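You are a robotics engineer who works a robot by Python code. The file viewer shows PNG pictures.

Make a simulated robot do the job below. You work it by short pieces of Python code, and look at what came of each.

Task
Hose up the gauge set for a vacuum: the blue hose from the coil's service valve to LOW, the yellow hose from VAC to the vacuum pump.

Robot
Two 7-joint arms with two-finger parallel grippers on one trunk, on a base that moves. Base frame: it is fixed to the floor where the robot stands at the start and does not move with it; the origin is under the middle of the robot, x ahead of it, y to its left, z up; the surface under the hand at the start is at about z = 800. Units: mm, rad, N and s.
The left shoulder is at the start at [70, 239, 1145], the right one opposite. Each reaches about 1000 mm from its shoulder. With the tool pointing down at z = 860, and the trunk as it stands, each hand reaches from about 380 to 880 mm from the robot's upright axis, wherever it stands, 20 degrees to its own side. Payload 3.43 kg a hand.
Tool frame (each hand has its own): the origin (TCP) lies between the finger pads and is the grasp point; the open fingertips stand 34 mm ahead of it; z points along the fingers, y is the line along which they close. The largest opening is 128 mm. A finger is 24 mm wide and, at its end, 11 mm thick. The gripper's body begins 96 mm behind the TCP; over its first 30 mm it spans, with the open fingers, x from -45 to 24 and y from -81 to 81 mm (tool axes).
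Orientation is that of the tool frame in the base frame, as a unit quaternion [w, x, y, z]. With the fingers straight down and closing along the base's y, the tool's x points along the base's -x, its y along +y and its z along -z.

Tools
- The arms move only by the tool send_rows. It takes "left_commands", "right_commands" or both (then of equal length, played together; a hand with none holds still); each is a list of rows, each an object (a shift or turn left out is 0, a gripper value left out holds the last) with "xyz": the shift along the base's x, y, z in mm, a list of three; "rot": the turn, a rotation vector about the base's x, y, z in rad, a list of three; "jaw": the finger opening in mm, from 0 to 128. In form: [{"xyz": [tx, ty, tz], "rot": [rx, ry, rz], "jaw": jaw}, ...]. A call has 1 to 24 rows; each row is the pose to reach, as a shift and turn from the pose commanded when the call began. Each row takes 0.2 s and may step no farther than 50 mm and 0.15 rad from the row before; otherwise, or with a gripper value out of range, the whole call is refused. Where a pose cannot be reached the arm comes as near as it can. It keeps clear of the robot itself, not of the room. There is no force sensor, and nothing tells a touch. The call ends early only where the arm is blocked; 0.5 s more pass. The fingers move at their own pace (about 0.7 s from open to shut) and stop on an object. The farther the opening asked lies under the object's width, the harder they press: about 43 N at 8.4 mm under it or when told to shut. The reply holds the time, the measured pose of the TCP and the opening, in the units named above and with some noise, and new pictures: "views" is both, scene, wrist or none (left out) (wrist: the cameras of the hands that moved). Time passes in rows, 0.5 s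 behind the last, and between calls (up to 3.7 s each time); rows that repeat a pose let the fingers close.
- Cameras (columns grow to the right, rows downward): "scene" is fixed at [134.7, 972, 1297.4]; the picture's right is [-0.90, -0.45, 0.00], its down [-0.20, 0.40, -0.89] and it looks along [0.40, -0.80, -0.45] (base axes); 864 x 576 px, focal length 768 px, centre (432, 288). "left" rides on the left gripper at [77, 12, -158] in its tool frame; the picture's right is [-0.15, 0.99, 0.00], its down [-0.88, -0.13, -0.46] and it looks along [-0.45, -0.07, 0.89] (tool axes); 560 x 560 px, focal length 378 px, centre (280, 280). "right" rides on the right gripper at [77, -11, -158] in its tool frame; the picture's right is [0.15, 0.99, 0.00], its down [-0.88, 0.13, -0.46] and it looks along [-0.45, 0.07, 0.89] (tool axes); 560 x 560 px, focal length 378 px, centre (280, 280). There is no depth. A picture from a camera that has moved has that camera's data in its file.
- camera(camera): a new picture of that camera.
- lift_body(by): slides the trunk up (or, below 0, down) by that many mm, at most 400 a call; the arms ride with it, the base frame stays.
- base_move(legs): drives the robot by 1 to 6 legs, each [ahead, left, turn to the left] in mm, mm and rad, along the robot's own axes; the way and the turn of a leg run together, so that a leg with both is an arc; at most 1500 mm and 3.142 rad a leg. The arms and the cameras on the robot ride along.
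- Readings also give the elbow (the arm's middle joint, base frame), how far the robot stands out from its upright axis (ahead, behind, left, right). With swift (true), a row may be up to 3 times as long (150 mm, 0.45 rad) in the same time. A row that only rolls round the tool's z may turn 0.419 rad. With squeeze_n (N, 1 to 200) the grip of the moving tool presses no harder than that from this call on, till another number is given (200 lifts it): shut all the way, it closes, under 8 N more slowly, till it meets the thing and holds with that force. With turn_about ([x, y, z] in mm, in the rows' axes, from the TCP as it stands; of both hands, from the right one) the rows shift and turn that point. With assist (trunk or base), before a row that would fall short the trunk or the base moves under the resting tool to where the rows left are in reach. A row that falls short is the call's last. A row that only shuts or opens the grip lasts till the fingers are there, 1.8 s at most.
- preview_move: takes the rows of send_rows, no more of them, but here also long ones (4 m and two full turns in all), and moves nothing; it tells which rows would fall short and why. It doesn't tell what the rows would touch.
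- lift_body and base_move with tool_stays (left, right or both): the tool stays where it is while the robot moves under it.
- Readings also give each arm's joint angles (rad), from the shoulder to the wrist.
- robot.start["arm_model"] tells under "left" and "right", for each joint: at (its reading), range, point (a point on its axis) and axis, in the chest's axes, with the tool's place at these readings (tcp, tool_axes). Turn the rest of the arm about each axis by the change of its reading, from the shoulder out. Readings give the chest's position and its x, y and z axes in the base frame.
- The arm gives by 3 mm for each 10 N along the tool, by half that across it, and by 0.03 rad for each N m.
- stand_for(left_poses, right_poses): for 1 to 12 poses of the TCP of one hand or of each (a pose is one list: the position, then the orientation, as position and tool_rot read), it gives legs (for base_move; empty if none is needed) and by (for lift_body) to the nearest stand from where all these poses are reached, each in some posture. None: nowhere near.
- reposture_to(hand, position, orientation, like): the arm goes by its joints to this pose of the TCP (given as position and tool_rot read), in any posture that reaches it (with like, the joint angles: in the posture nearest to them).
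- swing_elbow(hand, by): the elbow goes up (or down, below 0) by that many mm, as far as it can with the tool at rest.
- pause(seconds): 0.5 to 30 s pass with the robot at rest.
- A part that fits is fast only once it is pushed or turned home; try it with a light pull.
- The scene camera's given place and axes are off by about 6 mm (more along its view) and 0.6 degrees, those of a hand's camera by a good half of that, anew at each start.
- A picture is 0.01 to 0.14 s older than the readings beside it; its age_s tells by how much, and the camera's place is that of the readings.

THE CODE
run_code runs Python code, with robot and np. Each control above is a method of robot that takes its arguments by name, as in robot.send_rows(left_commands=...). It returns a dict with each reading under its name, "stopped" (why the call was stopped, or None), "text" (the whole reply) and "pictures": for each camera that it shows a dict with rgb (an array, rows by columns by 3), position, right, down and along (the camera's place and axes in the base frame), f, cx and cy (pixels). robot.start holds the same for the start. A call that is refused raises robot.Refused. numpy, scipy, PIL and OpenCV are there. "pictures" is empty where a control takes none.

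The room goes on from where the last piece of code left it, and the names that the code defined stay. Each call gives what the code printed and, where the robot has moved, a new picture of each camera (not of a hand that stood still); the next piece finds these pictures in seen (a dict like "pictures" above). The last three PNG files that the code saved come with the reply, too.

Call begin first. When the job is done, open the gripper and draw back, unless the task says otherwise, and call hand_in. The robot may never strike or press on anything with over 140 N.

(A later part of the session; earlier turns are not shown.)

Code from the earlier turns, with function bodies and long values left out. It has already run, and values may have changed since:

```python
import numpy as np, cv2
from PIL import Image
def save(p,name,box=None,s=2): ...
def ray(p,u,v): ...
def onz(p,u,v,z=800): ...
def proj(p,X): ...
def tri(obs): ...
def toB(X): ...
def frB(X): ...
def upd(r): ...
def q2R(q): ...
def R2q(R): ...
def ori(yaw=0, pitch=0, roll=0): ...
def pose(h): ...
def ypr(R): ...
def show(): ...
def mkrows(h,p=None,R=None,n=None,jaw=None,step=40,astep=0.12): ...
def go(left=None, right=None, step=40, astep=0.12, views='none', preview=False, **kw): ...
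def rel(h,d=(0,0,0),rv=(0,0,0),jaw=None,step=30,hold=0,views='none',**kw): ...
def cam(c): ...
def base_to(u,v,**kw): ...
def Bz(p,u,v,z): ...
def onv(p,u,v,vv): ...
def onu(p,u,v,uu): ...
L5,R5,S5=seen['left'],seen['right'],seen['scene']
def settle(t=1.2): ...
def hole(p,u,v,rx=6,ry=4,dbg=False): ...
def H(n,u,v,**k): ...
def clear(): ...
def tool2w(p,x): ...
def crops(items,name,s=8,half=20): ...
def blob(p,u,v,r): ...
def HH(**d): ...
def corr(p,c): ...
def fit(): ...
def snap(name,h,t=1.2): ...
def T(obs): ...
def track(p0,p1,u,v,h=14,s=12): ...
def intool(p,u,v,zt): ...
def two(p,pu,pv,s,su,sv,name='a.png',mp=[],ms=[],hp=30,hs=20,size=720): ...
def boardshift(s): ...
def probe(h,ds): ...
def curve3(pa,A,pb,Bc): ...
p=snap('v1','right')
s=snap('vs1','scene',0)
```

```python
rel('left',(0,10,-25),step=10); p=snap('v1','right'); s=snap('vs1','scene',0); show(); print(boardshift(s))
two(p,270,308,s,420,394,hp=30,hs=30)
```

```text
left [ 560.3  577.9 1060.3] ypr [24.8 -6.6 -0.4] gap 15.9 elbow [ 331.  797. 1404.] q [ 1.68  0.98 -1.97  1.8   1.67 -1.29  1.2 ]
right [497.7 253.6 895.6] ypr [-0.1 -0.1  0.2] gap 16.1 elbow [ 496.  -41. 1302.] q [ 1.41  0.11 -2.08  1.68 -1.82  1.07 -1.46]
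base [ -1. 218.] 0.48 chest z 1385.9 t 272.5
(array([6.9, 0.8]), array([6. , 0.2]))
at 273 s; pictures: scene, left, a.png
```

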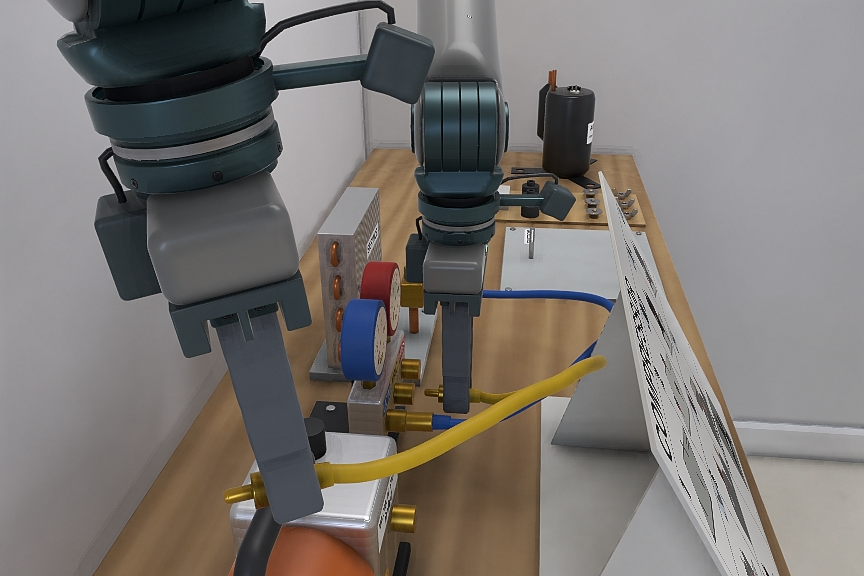

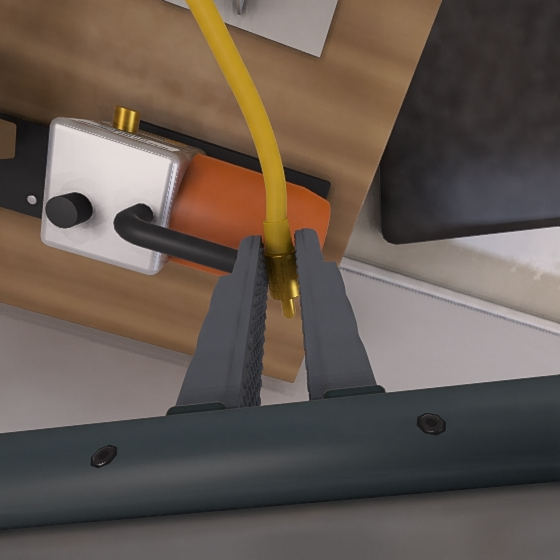

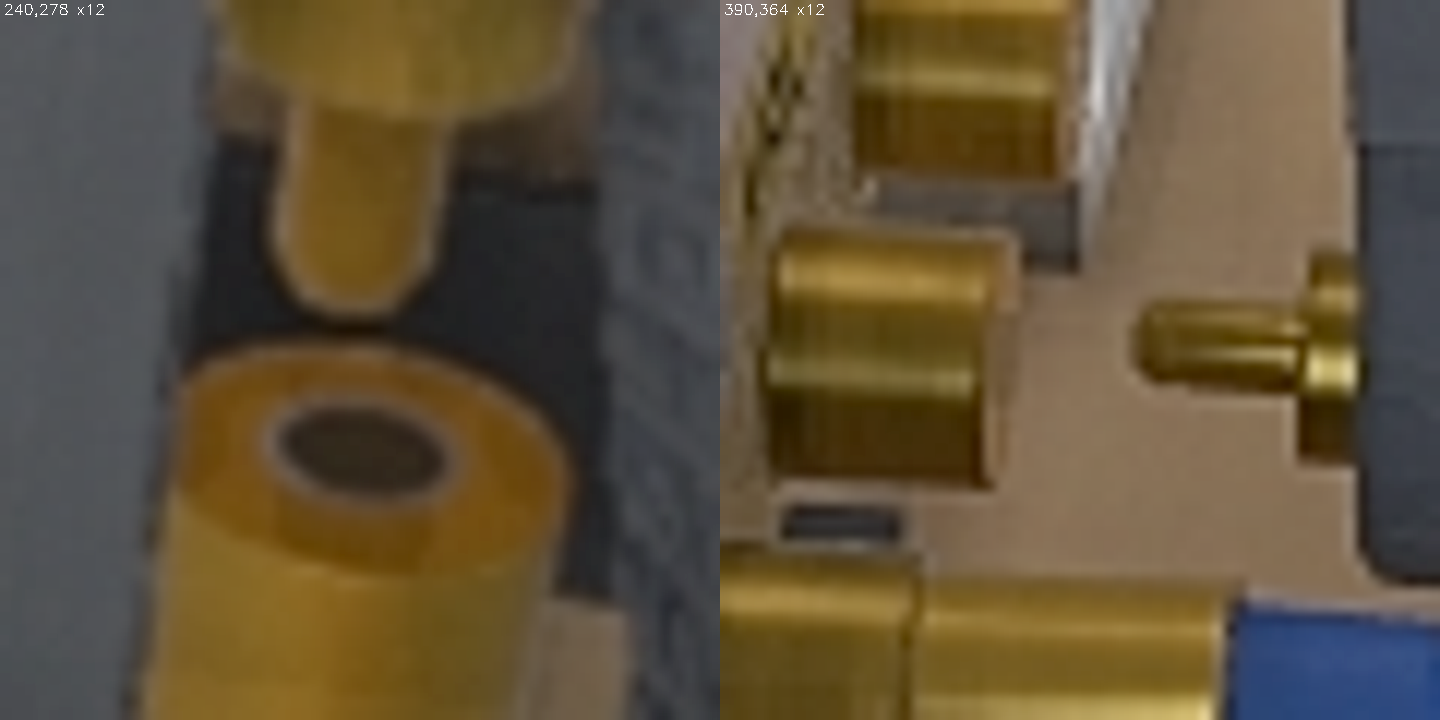

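```python
Hh=T([(p,270.2,315.5),(s,413.2,394.3)]); Pp=T([(p,269.3,301.3),(s,424.7,392.5)]); d=Hh[0]-Pp[0]; print(Hh,Pp,d)
rel('right',(d[0]-4,d[1],d[2]),step=3); p=snap('v2','right'); s=snap('vs2','scene',0); show()
two(p,270,308,s,420,394,hp=30,hs=30)
```

```text
(array([538.9, 257.7, 871.7]), [[-0.2, 0.5], [0.3, 0.2]]) (array([528. , 255.8, 873.4]), [[-0.1, 0.3], [0.2, 0.1]]) [10.9  1.9 -1.7]
left [ 560.2  577.9 1060.3] ypr [24.7 -6.6 -0.4] gap 15.9 elbow [ 331.  797. 1404.] q [ 1.68  0.98 -1.97  1.8   1.67 -1.29  1.2 ]
right [505.5 257.3 894.4] ypr [-0.1 -0.1  0.2] gap 16.1 elbow [ 488.  -38. 1304.] q [ 1.41  0.11 -2.08  1.65 -1.81  1.07 -1.49]
base [ -1. 218.] 0.48 chest z 1385.9 t 274.8
at 275 s; pictures: scene, right, a.png
```

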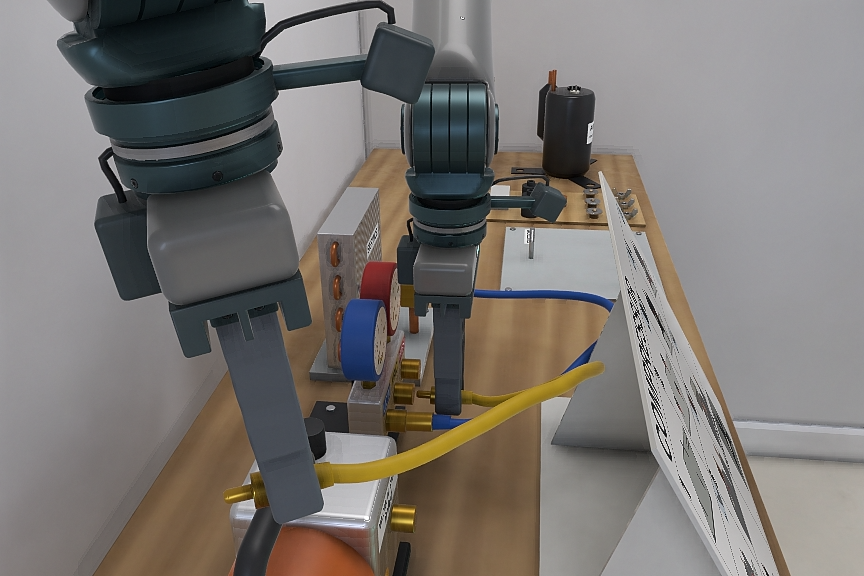

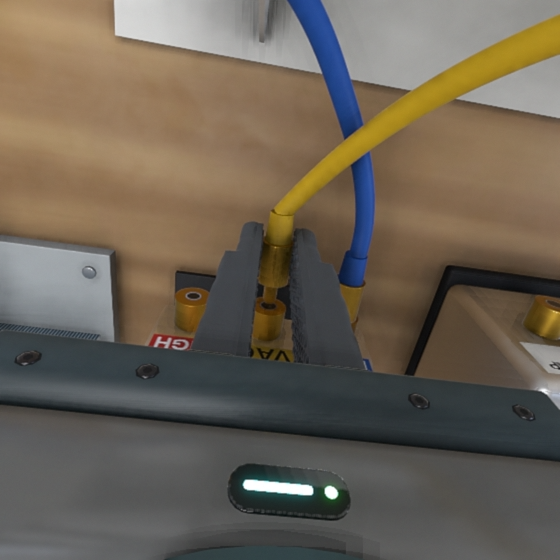

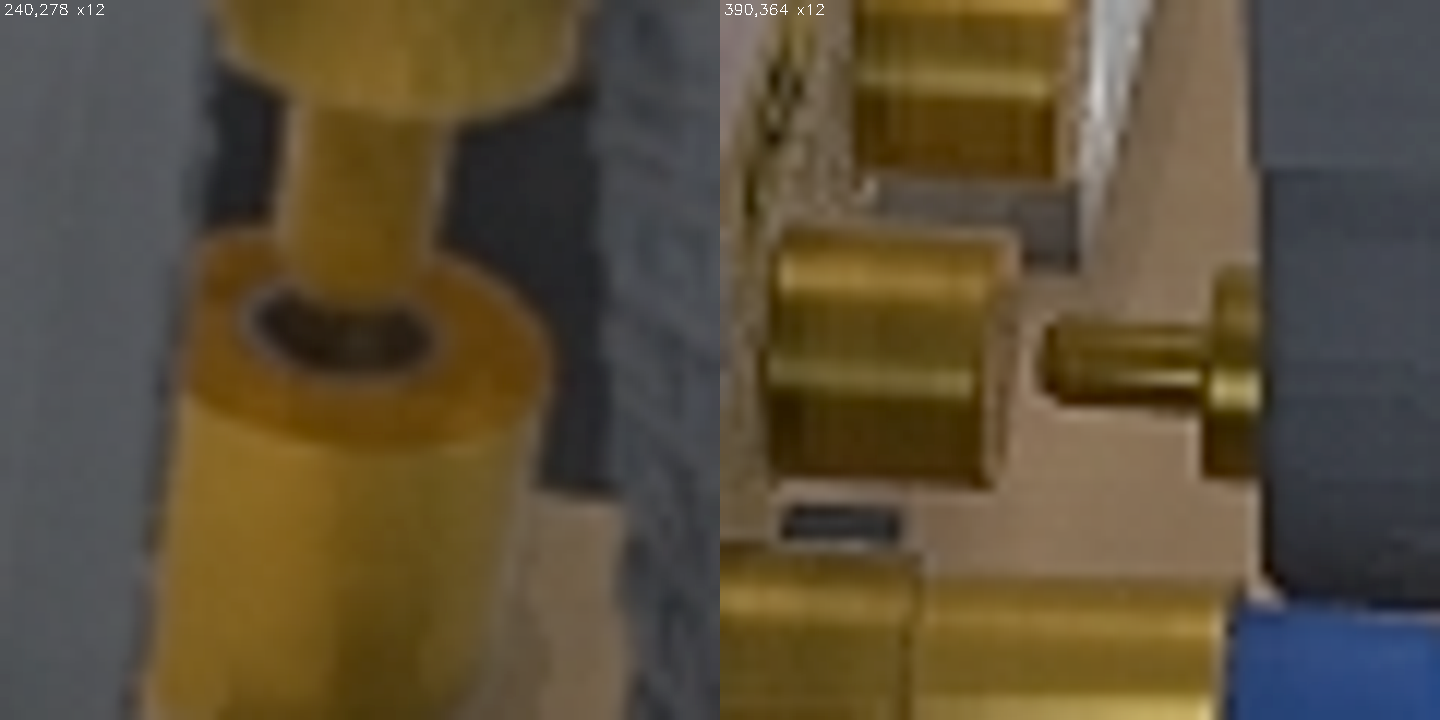

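```python
rel('right',(7.5,-0.1,0),step=2); p=snap('v3','right',0.8); s=snap('vs3','scene',0); show()
two(p,270,298,s,420,394,hp=30,hs=30)
```

```text
left [ 560.1  578.1 1060.4] ypr [24.8 -6.6 -0.4] gap 15.9 elbow [ 331.  797. 1404.] q [ 1.68  0.98 -1.97  1.8   1.67 -1.29  1.2 ]
right [510.9 256.2 894.6] ypr [ 0.1 -0.1  0.2] gap 16.1 elbow [ 491.  -41. 1299.] q [ 1.41  0.11 -2.07  1.63 -1.79  1.06 -1.52]
base [ -1. 218.] 0.48 chest z 1385.5 t 276.6
at 277 s; pictures: scene, right, a.png
```

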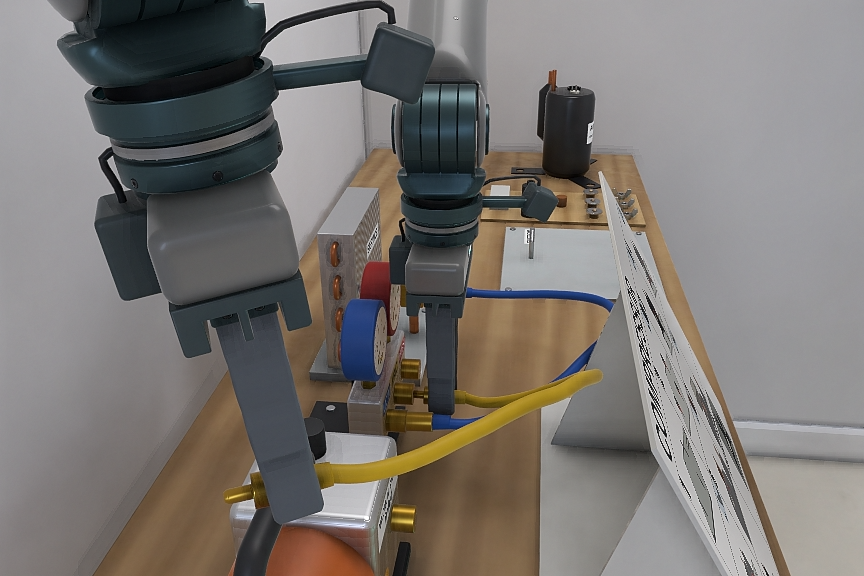

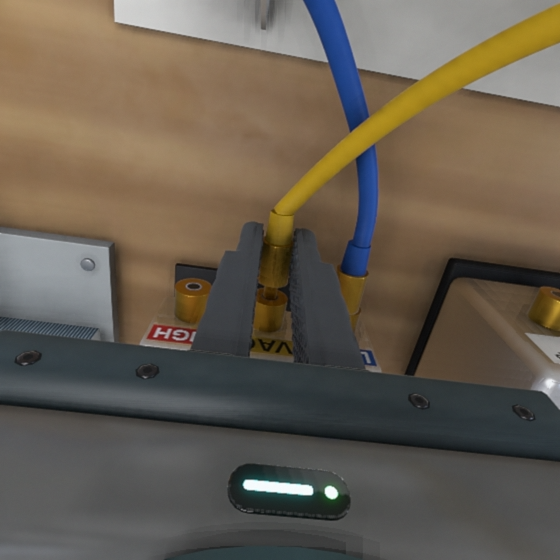

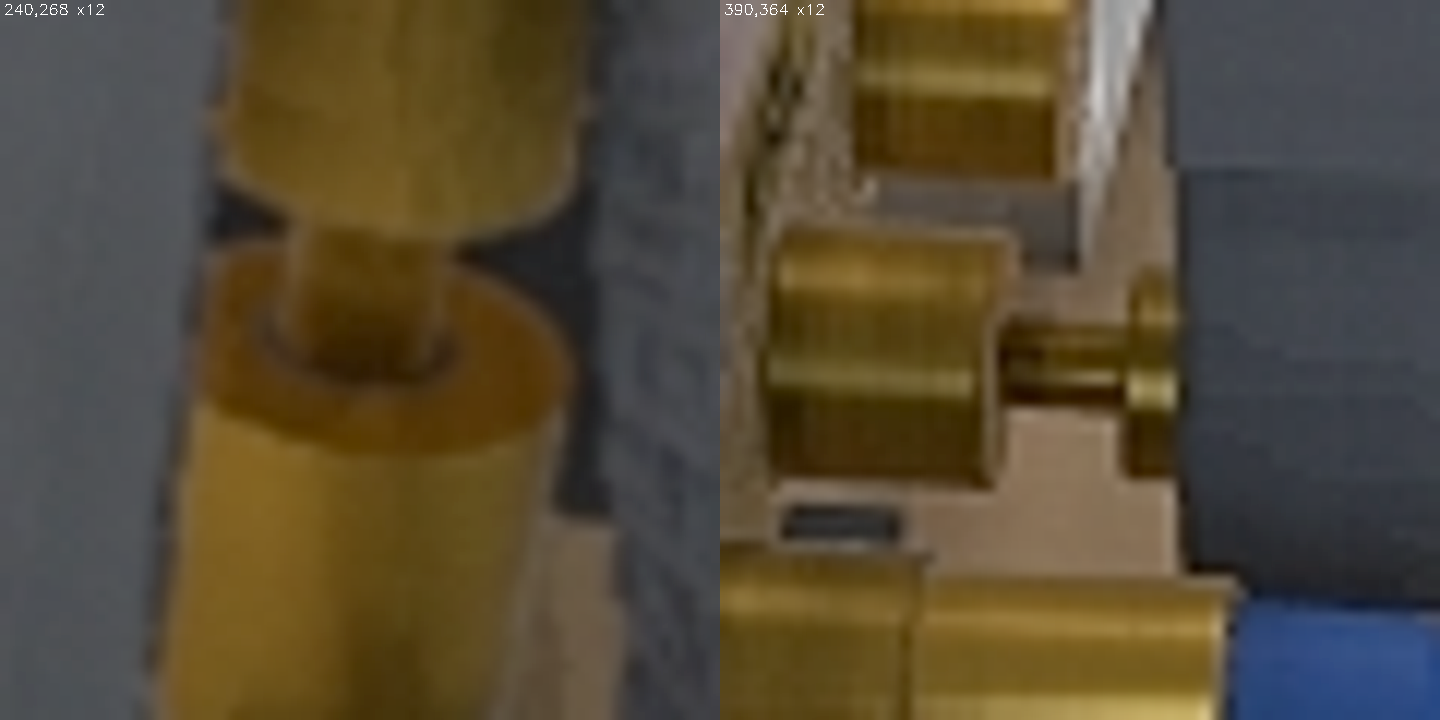

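```python
qs=probe('right',[3,3,3,3,2.5]); s=snap('vs4','scene',0)
two(qs[-1],272,283,s,420,394,hp=45,hs=30)
```

```text
3 [516.929 256.139 894.8  ] [-0.06  -0.433  0.19 ]
3 [519.159 257.05  894.4  ] [-0.06  -0.433  0.19 ]
3 [519.036 257.305 894.9  ] [-0.06  -0.678  0.115]
3 [523.163 258.185 894.5  ] [-0.06  -0.678  0.115]
2.5 [523.552 256.881 895.5  ] [-0.06  -0.791  0.135]
at 283 s; pictures: scene, right, a.png
```

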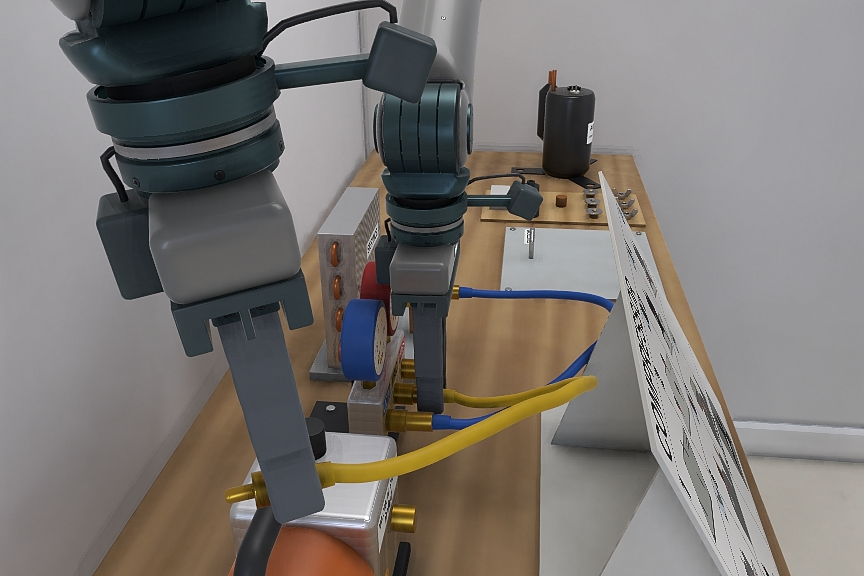

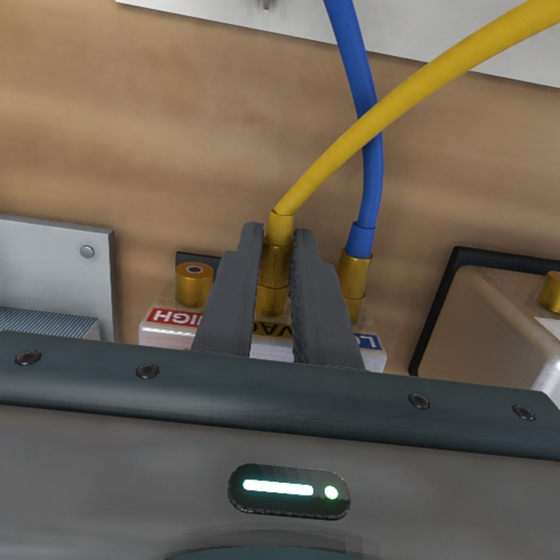

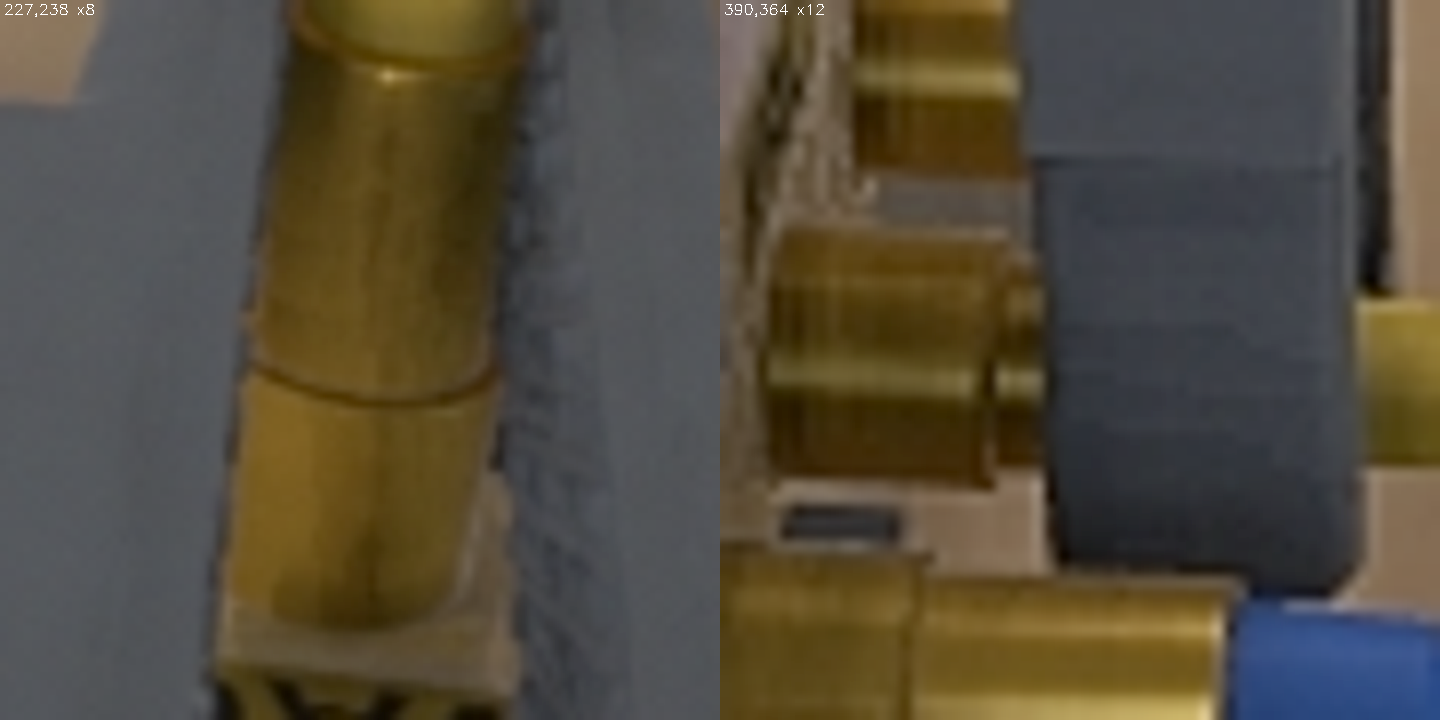

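```python
q0=qs[-1]; qs=probe('right',[-4.5,-3,-3])
crops([(q,272,285,[]) for q in [q0]+qs],'a.png',9,30)
```

```text
-4.5 [523.424 256.82  895.3  ] [-0.061 -0.32   0.171]
-3 [523.203 256.792 895.2  ] [-0.061 -0.074  0.245]
-3 [520.762 256.486 895.1  ] [0.051 0.171 0.319]
at 287 s; pictures: scene, a.png
```

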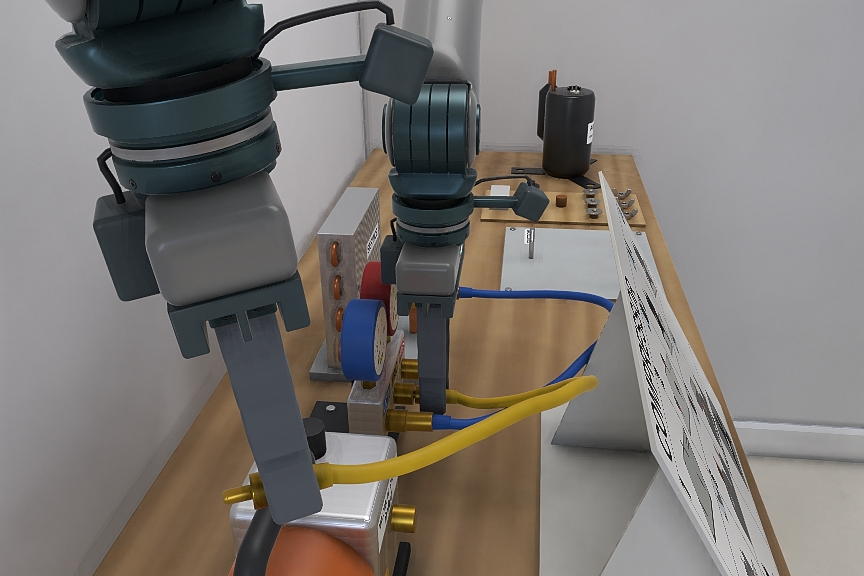

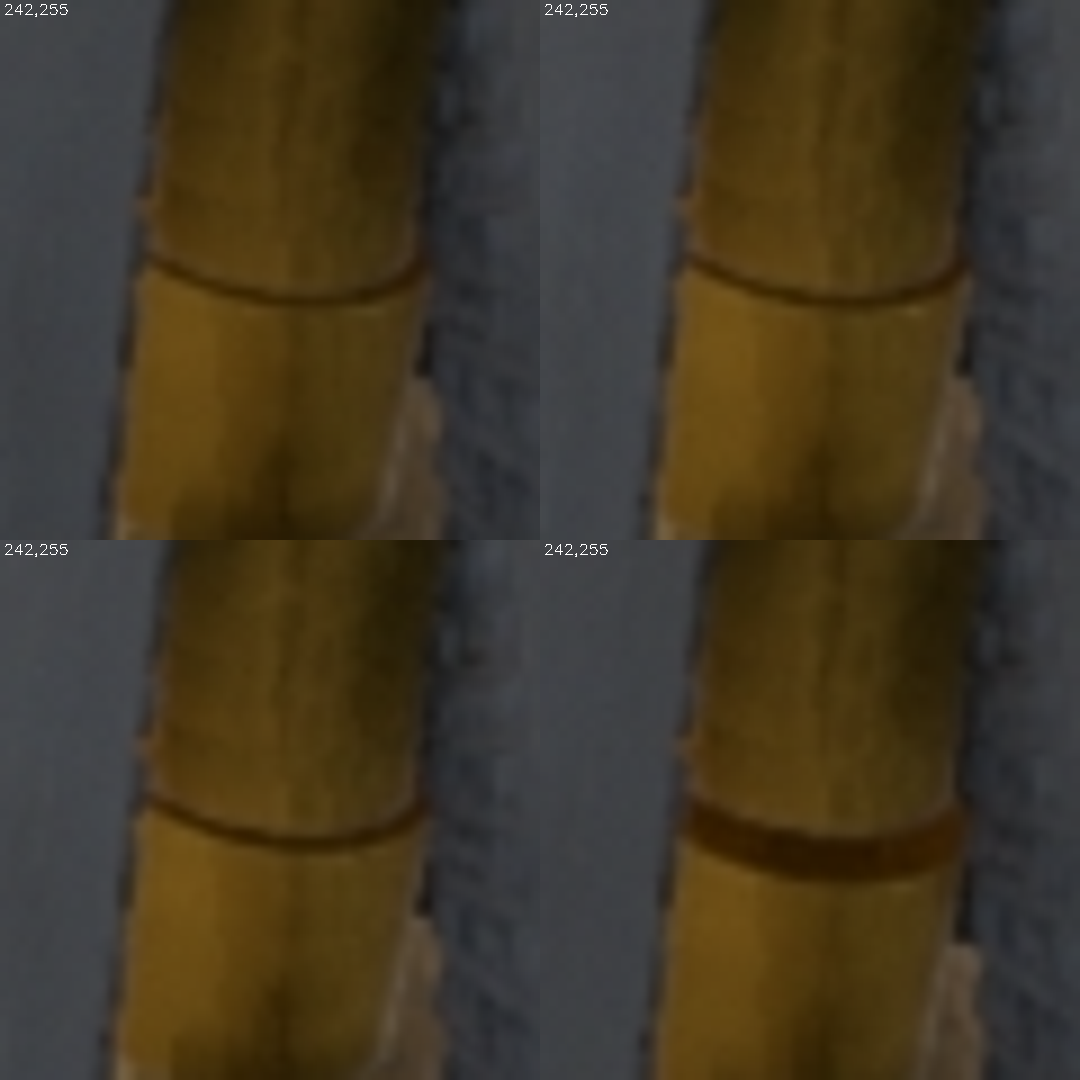

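```python
def gapw(q,u,v0,v1):
    g=q['rgb'][v0:v1,u-2:u+3].astype(float).mean(1)[:,0]
    ref=np.linspace(g[:3].mean(),g[-3:].mean(),len(g)); w=np.clip((ref-g)/(ref-0.45*ref),0,None)
    return round(float(w.sum()),2)
cum=-10.5; log=[]
for d in [3,3,3,1.5,1.5,1.5,-3,-3,-1.5,-1.5,-1.5,-1.5]:
    rel('right',(d,0,0),step=1.5); cum+=d; q=snap('t','right',0.6); log.append(q)
    print(cum,pose('right')[0].round(1),ypr(pose('right')[1]).round(2),'seam',gapw(q,275,282,299),'left u',pose('left')[0][0].round(1))
crops([(q,272,285,[]) for q in [log[i] for i in(0,1,5,9,10,11)]],'a.png',8,25)
```

```text
-7.5 [520.9 256.5 895.2] [-0.06 -0.17  0.38] seam 3.7 left u 559.3
-4.5 [521.  256.5 895.3] [-0.06 -0.55  0.21] seam 3.55 left u 558.9
-1.5 [522.1 257.5 894.1] [ 0.05 -0.68  0.12] seam 2.07 left u 558.8
0.0 [522.9 256.8 894.6] [-0.06 -0.68  0.12] seam 0.73 left u 558.7
1.5 [523.  256.9 894.6] [-0.06 -1.04  0.06] seam 0.51 left u 558.4
3.0 [523.1 256.8 894.7] [-0.06 -1.13  0.19] seam 0.46 left u 557.9
0.0 [523.  256.9 894.6] [-0.06 -1.04  0.06] seam 0.52 left u 559.0
-3.0 [522.9 256.8 894.5] [-0.17 -0.68  0.11] seam 0.69 left u 559.5
-4.5 [522.8 256.7 894.5] [-0.06 -0.53  0.32] seam 0.88 left u 559.7
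-6.0 [522.6 256.7 894.4] [-0.06 -0.41  0.3 ] seam 0.97 left u 559.8
-7.5 [522.5 256.7 894.3] [ 0.17 -0.19  0.26] seam 1.14 left u 561.5
-9.0 [520.7 257.7 893.8] [-0.06  0.06  0.34] seam 2.76 left u 561.4
at 301 s; pictures: scene, a.png
```

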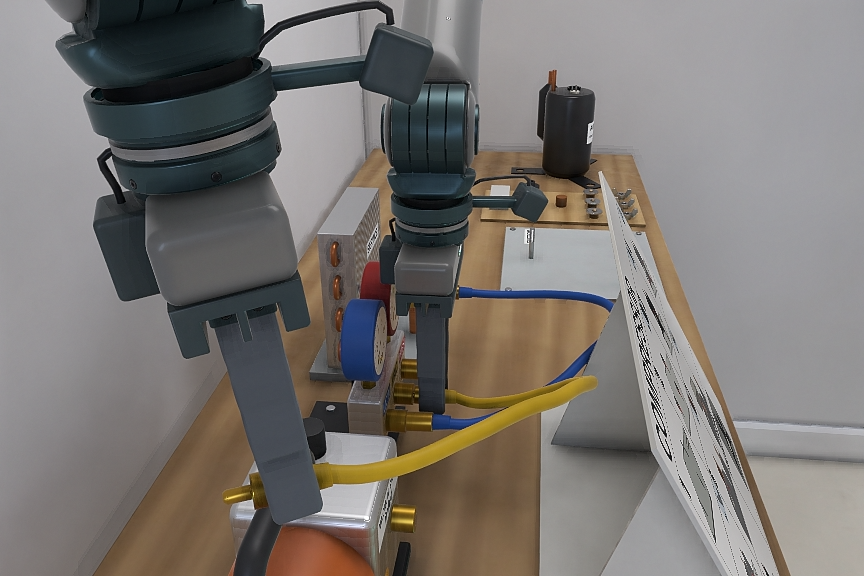

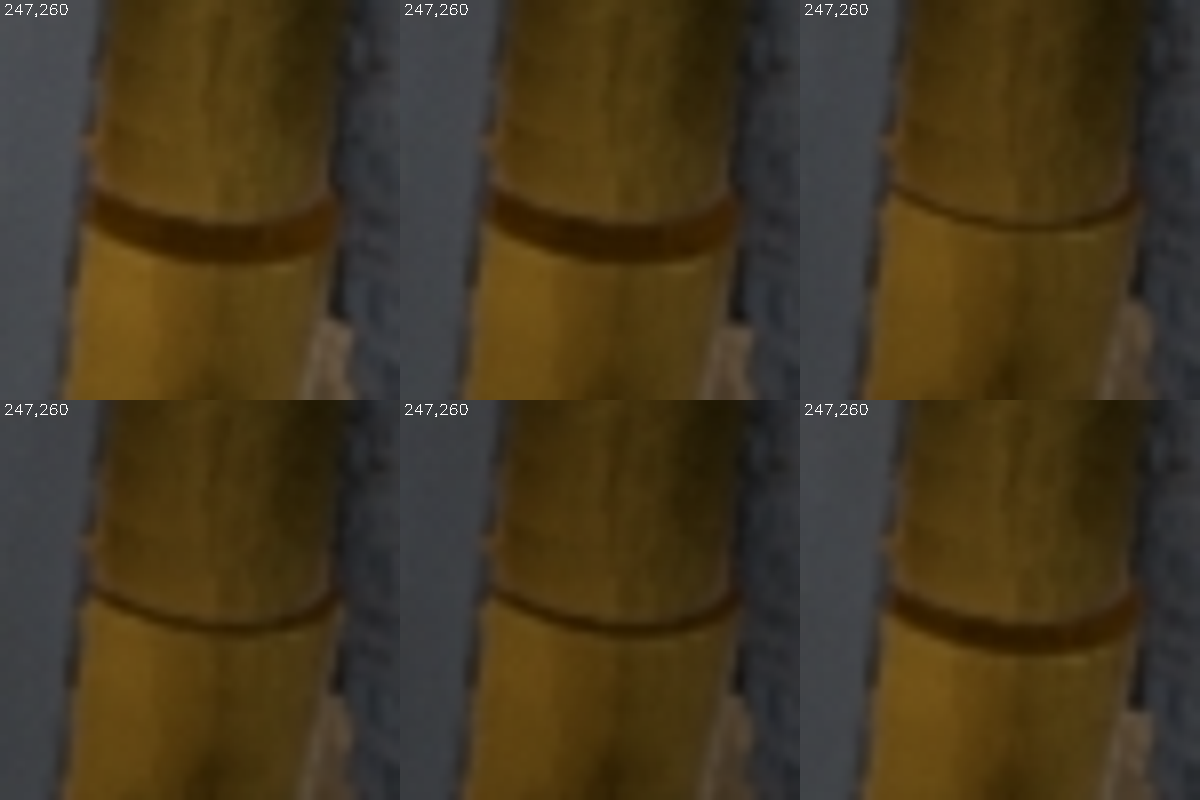

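```python
rel('right',(10.5,0,0),step=1.5); q=snap('t','right',0.6); print(pose('right')[0].round(1),gapw(q,275,282,299))
rel('right',(-4,0,0),step=2); rel('right',jaw=28,hold=2); p=snap('v5','right',0.5); print(gapw(p,275,282,299))
rel('right',(-3,0,60),step=12); rel('right',(0,0,120),jaw=50); q=snap('v6','right'); s=snap('vs6','scene',0); show(); print(boardshift(s))
two(p,272,283,s,425,405,hp=45,hs=45)
```

```text
[523.7 257.6 895.2] 0.54
0.87
left [ 559.2  578.8 1059.5] ypr [24.7 -6.6 -0.4] gap 15.9 elbow [ 332.  797. 1405.] q [ 1.68  0.98 -1.97  1.79  1.67 -1.29  1.2 ]
right [ 523.5  255.9 1073.3] ypr [-0.1 -0.3  0.1] gap 50.3 elbow [ 499.  -63. 1426.] q [ 1.68  0.17 -1.91  1.8  -1.54  1.23 -1.53]
base [ -1. 218.] 0.48 chest z 1387.8 t 308.9
(array([ 6.4, 14. ]), array([6.1, 0.2]))
at 309 s; pictures: scene, right, a.png
```

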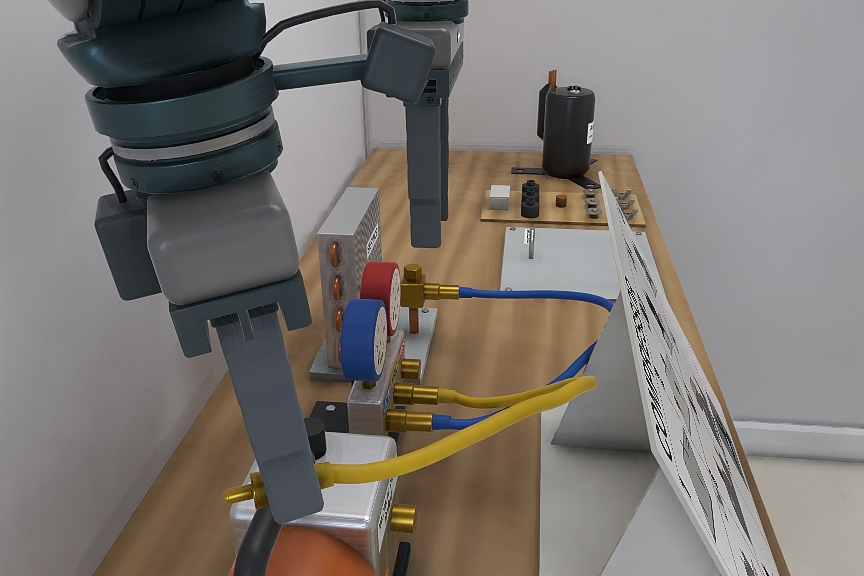

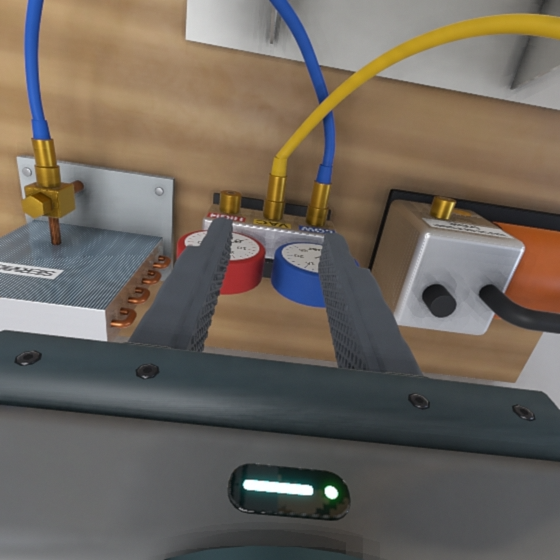

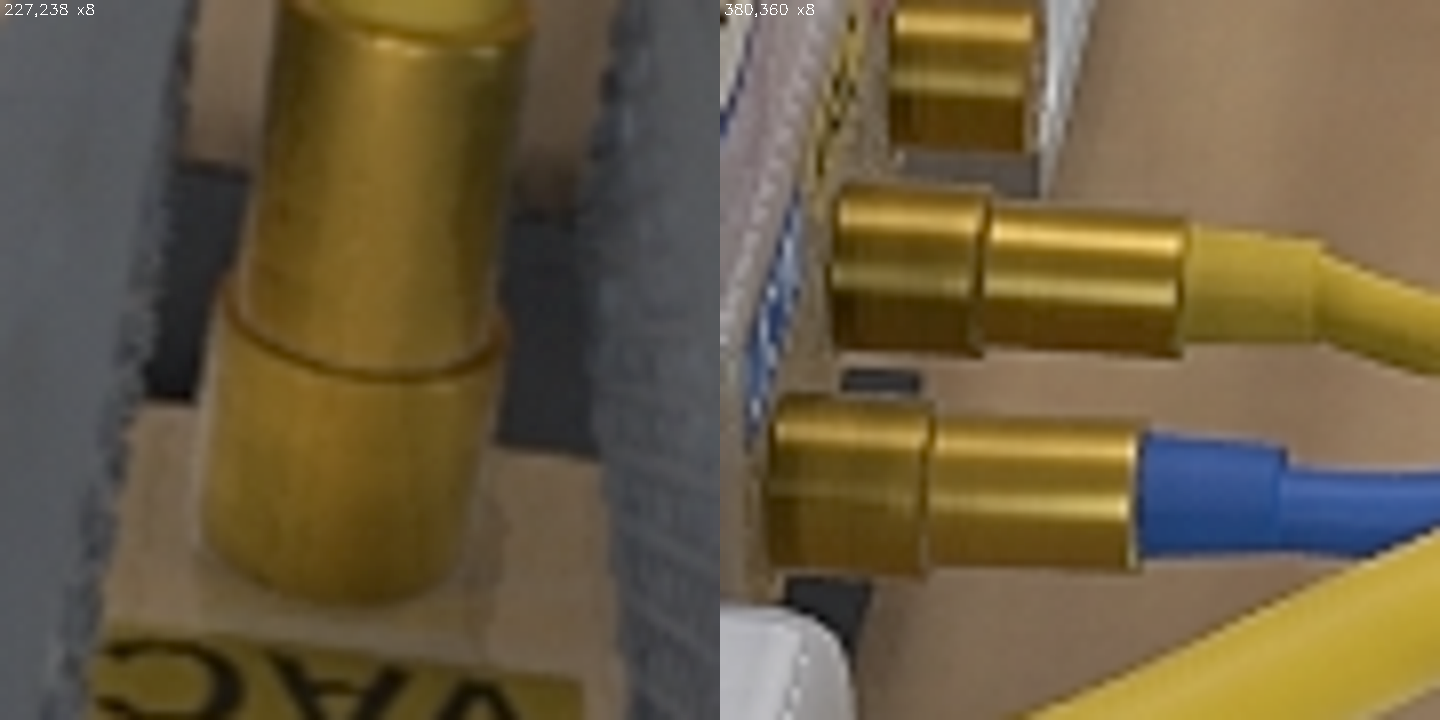

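```python
go(right=([540,60,1120],ori(0,0,0),60))
go(left=([495,585,1045],ori(45,-6,0)),step=10,astep=0.05); s1=snap('s','scene',0.6); print(boardshift(s1))
go(left=([485,565,940],ori(45,-6,0)),step=10,astep=0.05); s2=snap('s','scene'); print(boardshift(s2)); show()
Image.fromarray(s1['rgb']).save('a.png')
```

```text
(array([6.1, 9.1]), array([12.1,  1.5]))
(array([ 6.2, 16.4]), array([6.4, 0.2]))
left [483.8 563.5 939.2] ypr [45.3 -6.3  0.2] gap 15.9 elbow [ 314.  806. 1348.] q [ 1.49  1.02 -2.07  1.94  1.42 -1.04  1.73]
right [ 538.5   61.  1121.6] ypr [-0.1 -0.3 -0.2] gap 60.3 elbow [ 431. -246. 1459.] q [ 1.81  0.62 -1.95  2.01 -1.5   1.27 -1.79]
base [ -1. 218.] 0.48 chest z 1382.4 t 317.7
at 318 s; pictures: scene, right, left, a.png
```

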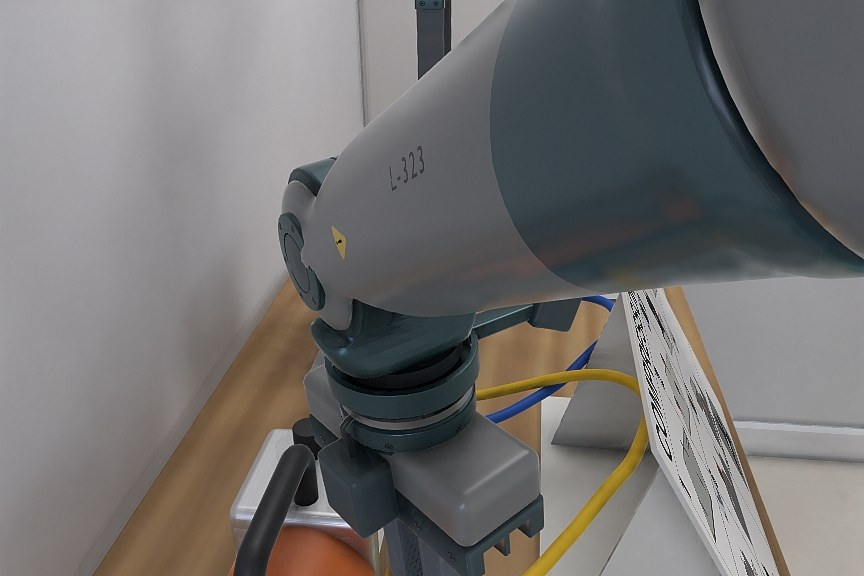

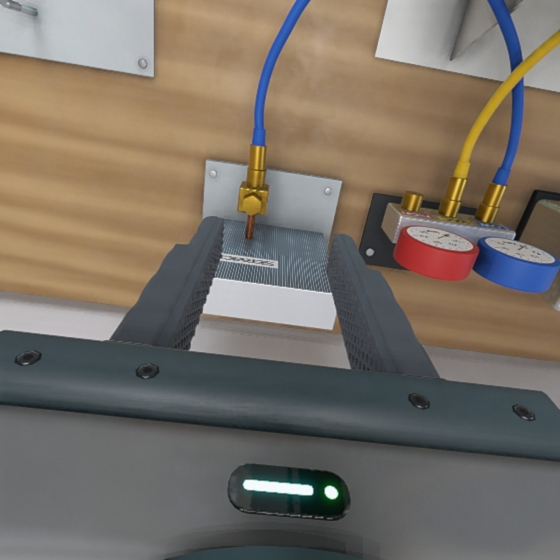

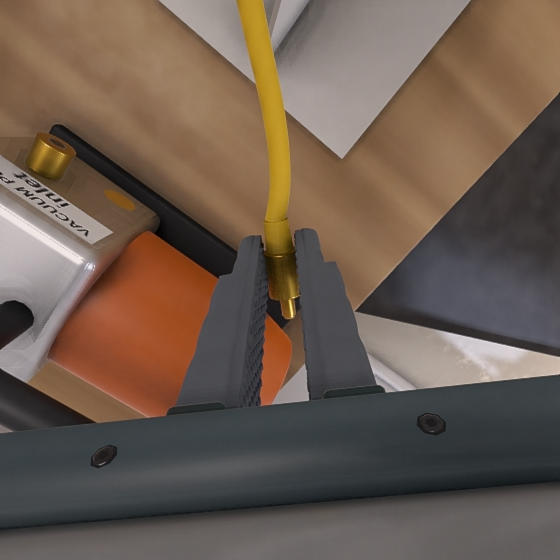

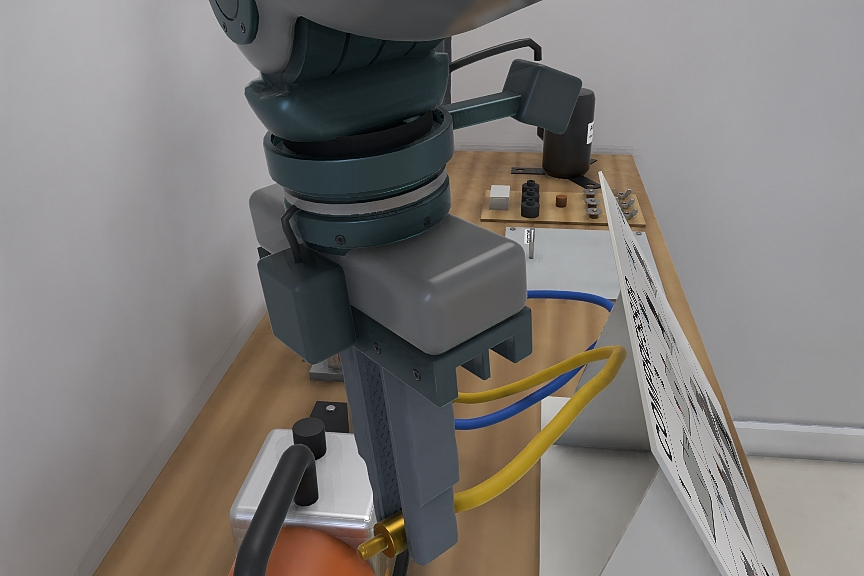

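```python
def boardshift(s): return track(S5,s,552,441,(10,8),30).round(1),track(S5,s,665,455,(14,14),30).round(1)
upd(robot.swing_elbow(hand='left',by=40)); settle(0.5)
go(left=([485,495,905],ori(30,-6,0)),step=8,astep=0.04); s1=snap('s','scene'); print(boardshift(s1)); show()
Image.fromarray(s1['rgb']).save('a.png')
```

```text
(array([6.3, 0.2]), array([4. , 1.8]))
left [486.5 494.7 906.9] ypr [30.1 -6.  -0.2] gap 15.9 elbow [ 377.  752. 1341.] q [ 1.45  0.82 -2.15  1.9   1.35 -0.96  1.66]
right [ 538.5   60.6 1121.5] ypr [-0.1 -0.2 -0.1] gap 60.3 elbow [ 430. -245. 1461.] q [ 1.79  0.62 -1.96  2.01 -1.52  1.26 -1.79]
base [ -1. 218.] 0.48 chest z 1395.3 t 323.1
at 323 s; pictures: scene, left, a.png
```

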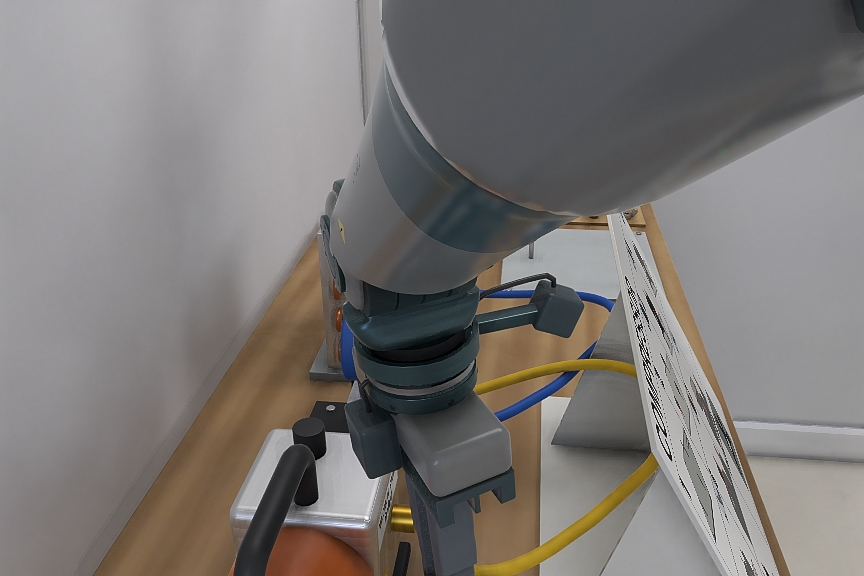

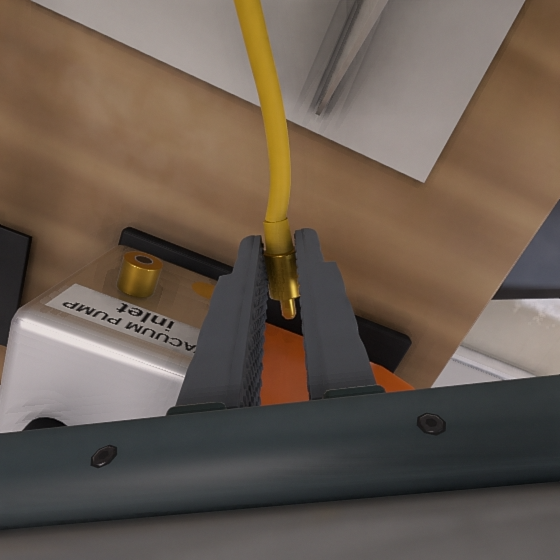

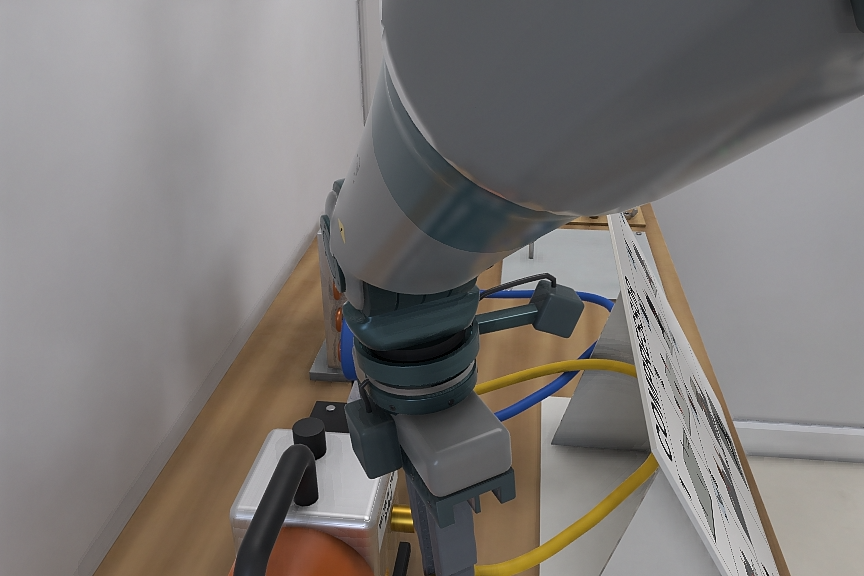

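```python
go(left=([482,455,899],ori(14,-6,0)),step=8,astep=0.04); s1=snap('s','scene'); print(boardshift(s1)); show()
go(left=([481,425,897],ori(0,-6,0)),step=8,astep=0.04); p=snap('p1','left'); s=snap('ps1','scene',0); print(boardshift(s)); show()
two(p,291,318,s,422,519,hp=30,hs=36)
```

```text
(array([6.4, 0.4]), array([4. , 1.8]))
left [481.6 454.8 896.9] ypr [14.4 -6.   0.3] gap 15.9 elbow [ 408.  713. 1334.] q [ 1.48  0.71 -2.19  1.91  1.35 -0.97  1.52]
right [ 538.5   60.4 1121.6] ypr [-0.1 -0.2 -0.1] gap 60.3 elbow [ 432. -243. 1461.] q [ 1.8   0.62 -1.96  2.01 -1.51  1.27 -1.79]
base [ -1. 218.] 0.48 chest z 1386.5 t 326.5
(array([6.5, 0.5]), array([4.1, 1.7]))
left [480.8 425.7 897.5] ypr [-0.  -5.8 -0.2] gap 15.9 elbow [ 428.  691. 1335.] q [ 1.48  0.63 -2.19  1.92  1.34 -0.99  1.35]
right [ 538.6   60.2 1121.5] ypr [-0.1 -0.2 -0.1] gap 60.3 elbow [ 432. -243. 1461.] q [ 1.8   0.62 -1.96  2.01 -1.51  1.27 -1.79]
base [ -1. 218.] 0.48 chest z 1386.5 t 329.4
at 329 s; pictures: scene, left, a.png
```

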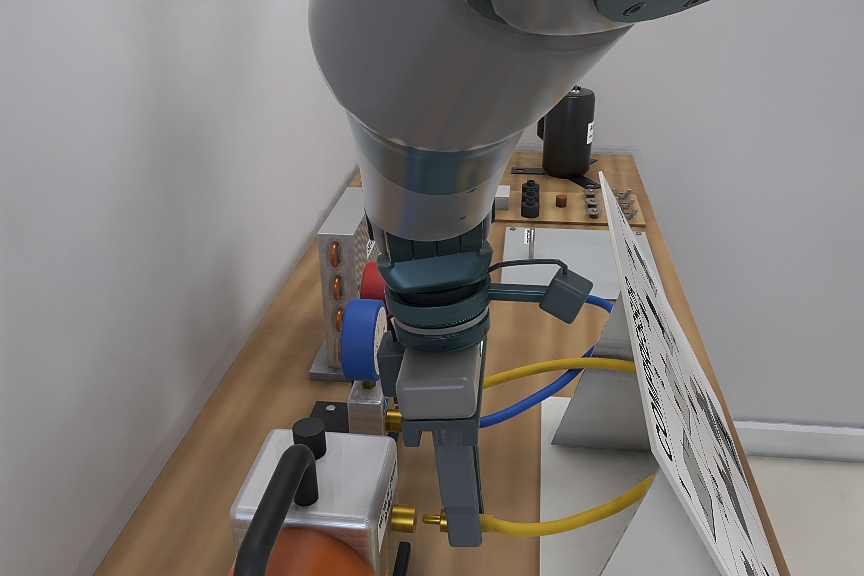

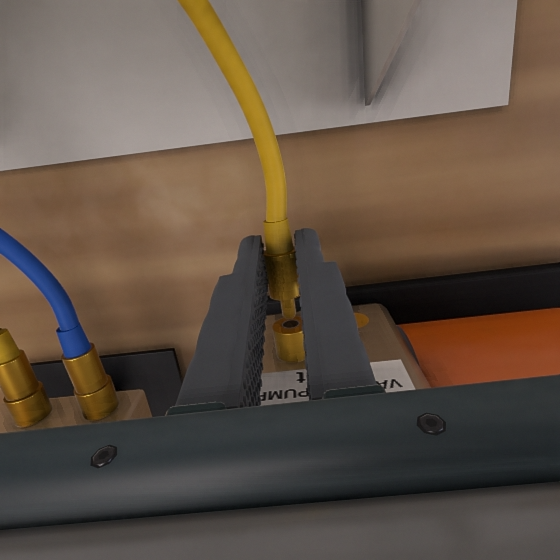

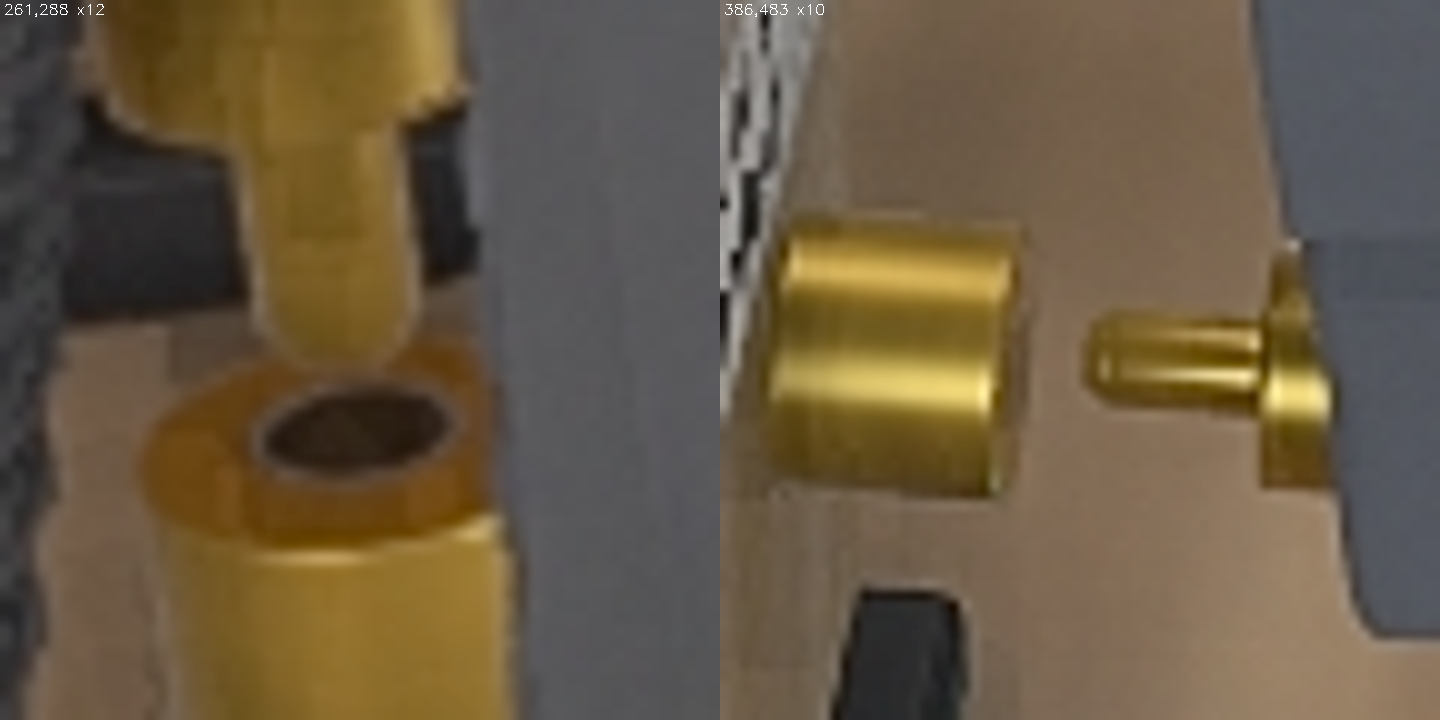

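```python
Hh=T([(p,290.7,323.8),(s,415.2,519.2)]); Pp=T([(p,289.3,316.2),(s,422.8,518.9)]); d=Hh[0]-Pp[0]; print(Hh,Pp,d)
rel('left',(3,d[1],d[2]),step=1.5); p=snap('p2','left'); s=snap('ps2','scene',0); show()
two(p,291,318,s,422,519,hp=30,hs=36)
```

```text
(array([514.4, 424.2, 872.5]), [[0.0, 0.0], [0.0, -0.0]]) (array([508.8, 424.3, 873.6]), [[0.1, -0.5], [-0.3, -0.2]]) [ 5.6 -0.1 -1.1]
left [483.8 424.5 896. ] ypr [-0.  -5.7 -0.2] gap 15.9 elbow [ 426.  688. 1334.] q [ 1.48  0.63 -2.19  1.91  1.34 -0.99  1.34]
right [ 538.6   60.2 1121.5] ypr [-0.1 -0.2 -0.1] gap 60.3 elbow [ 432. -243. 1461.] q [ 1.8   0.62 -1.96  2.01 -1.51  1.27 -1.79]
base [ -1. 218.] 0.48 chest z 1386.5 t 331.4
at 331 s; pictures: scene, a.png
```

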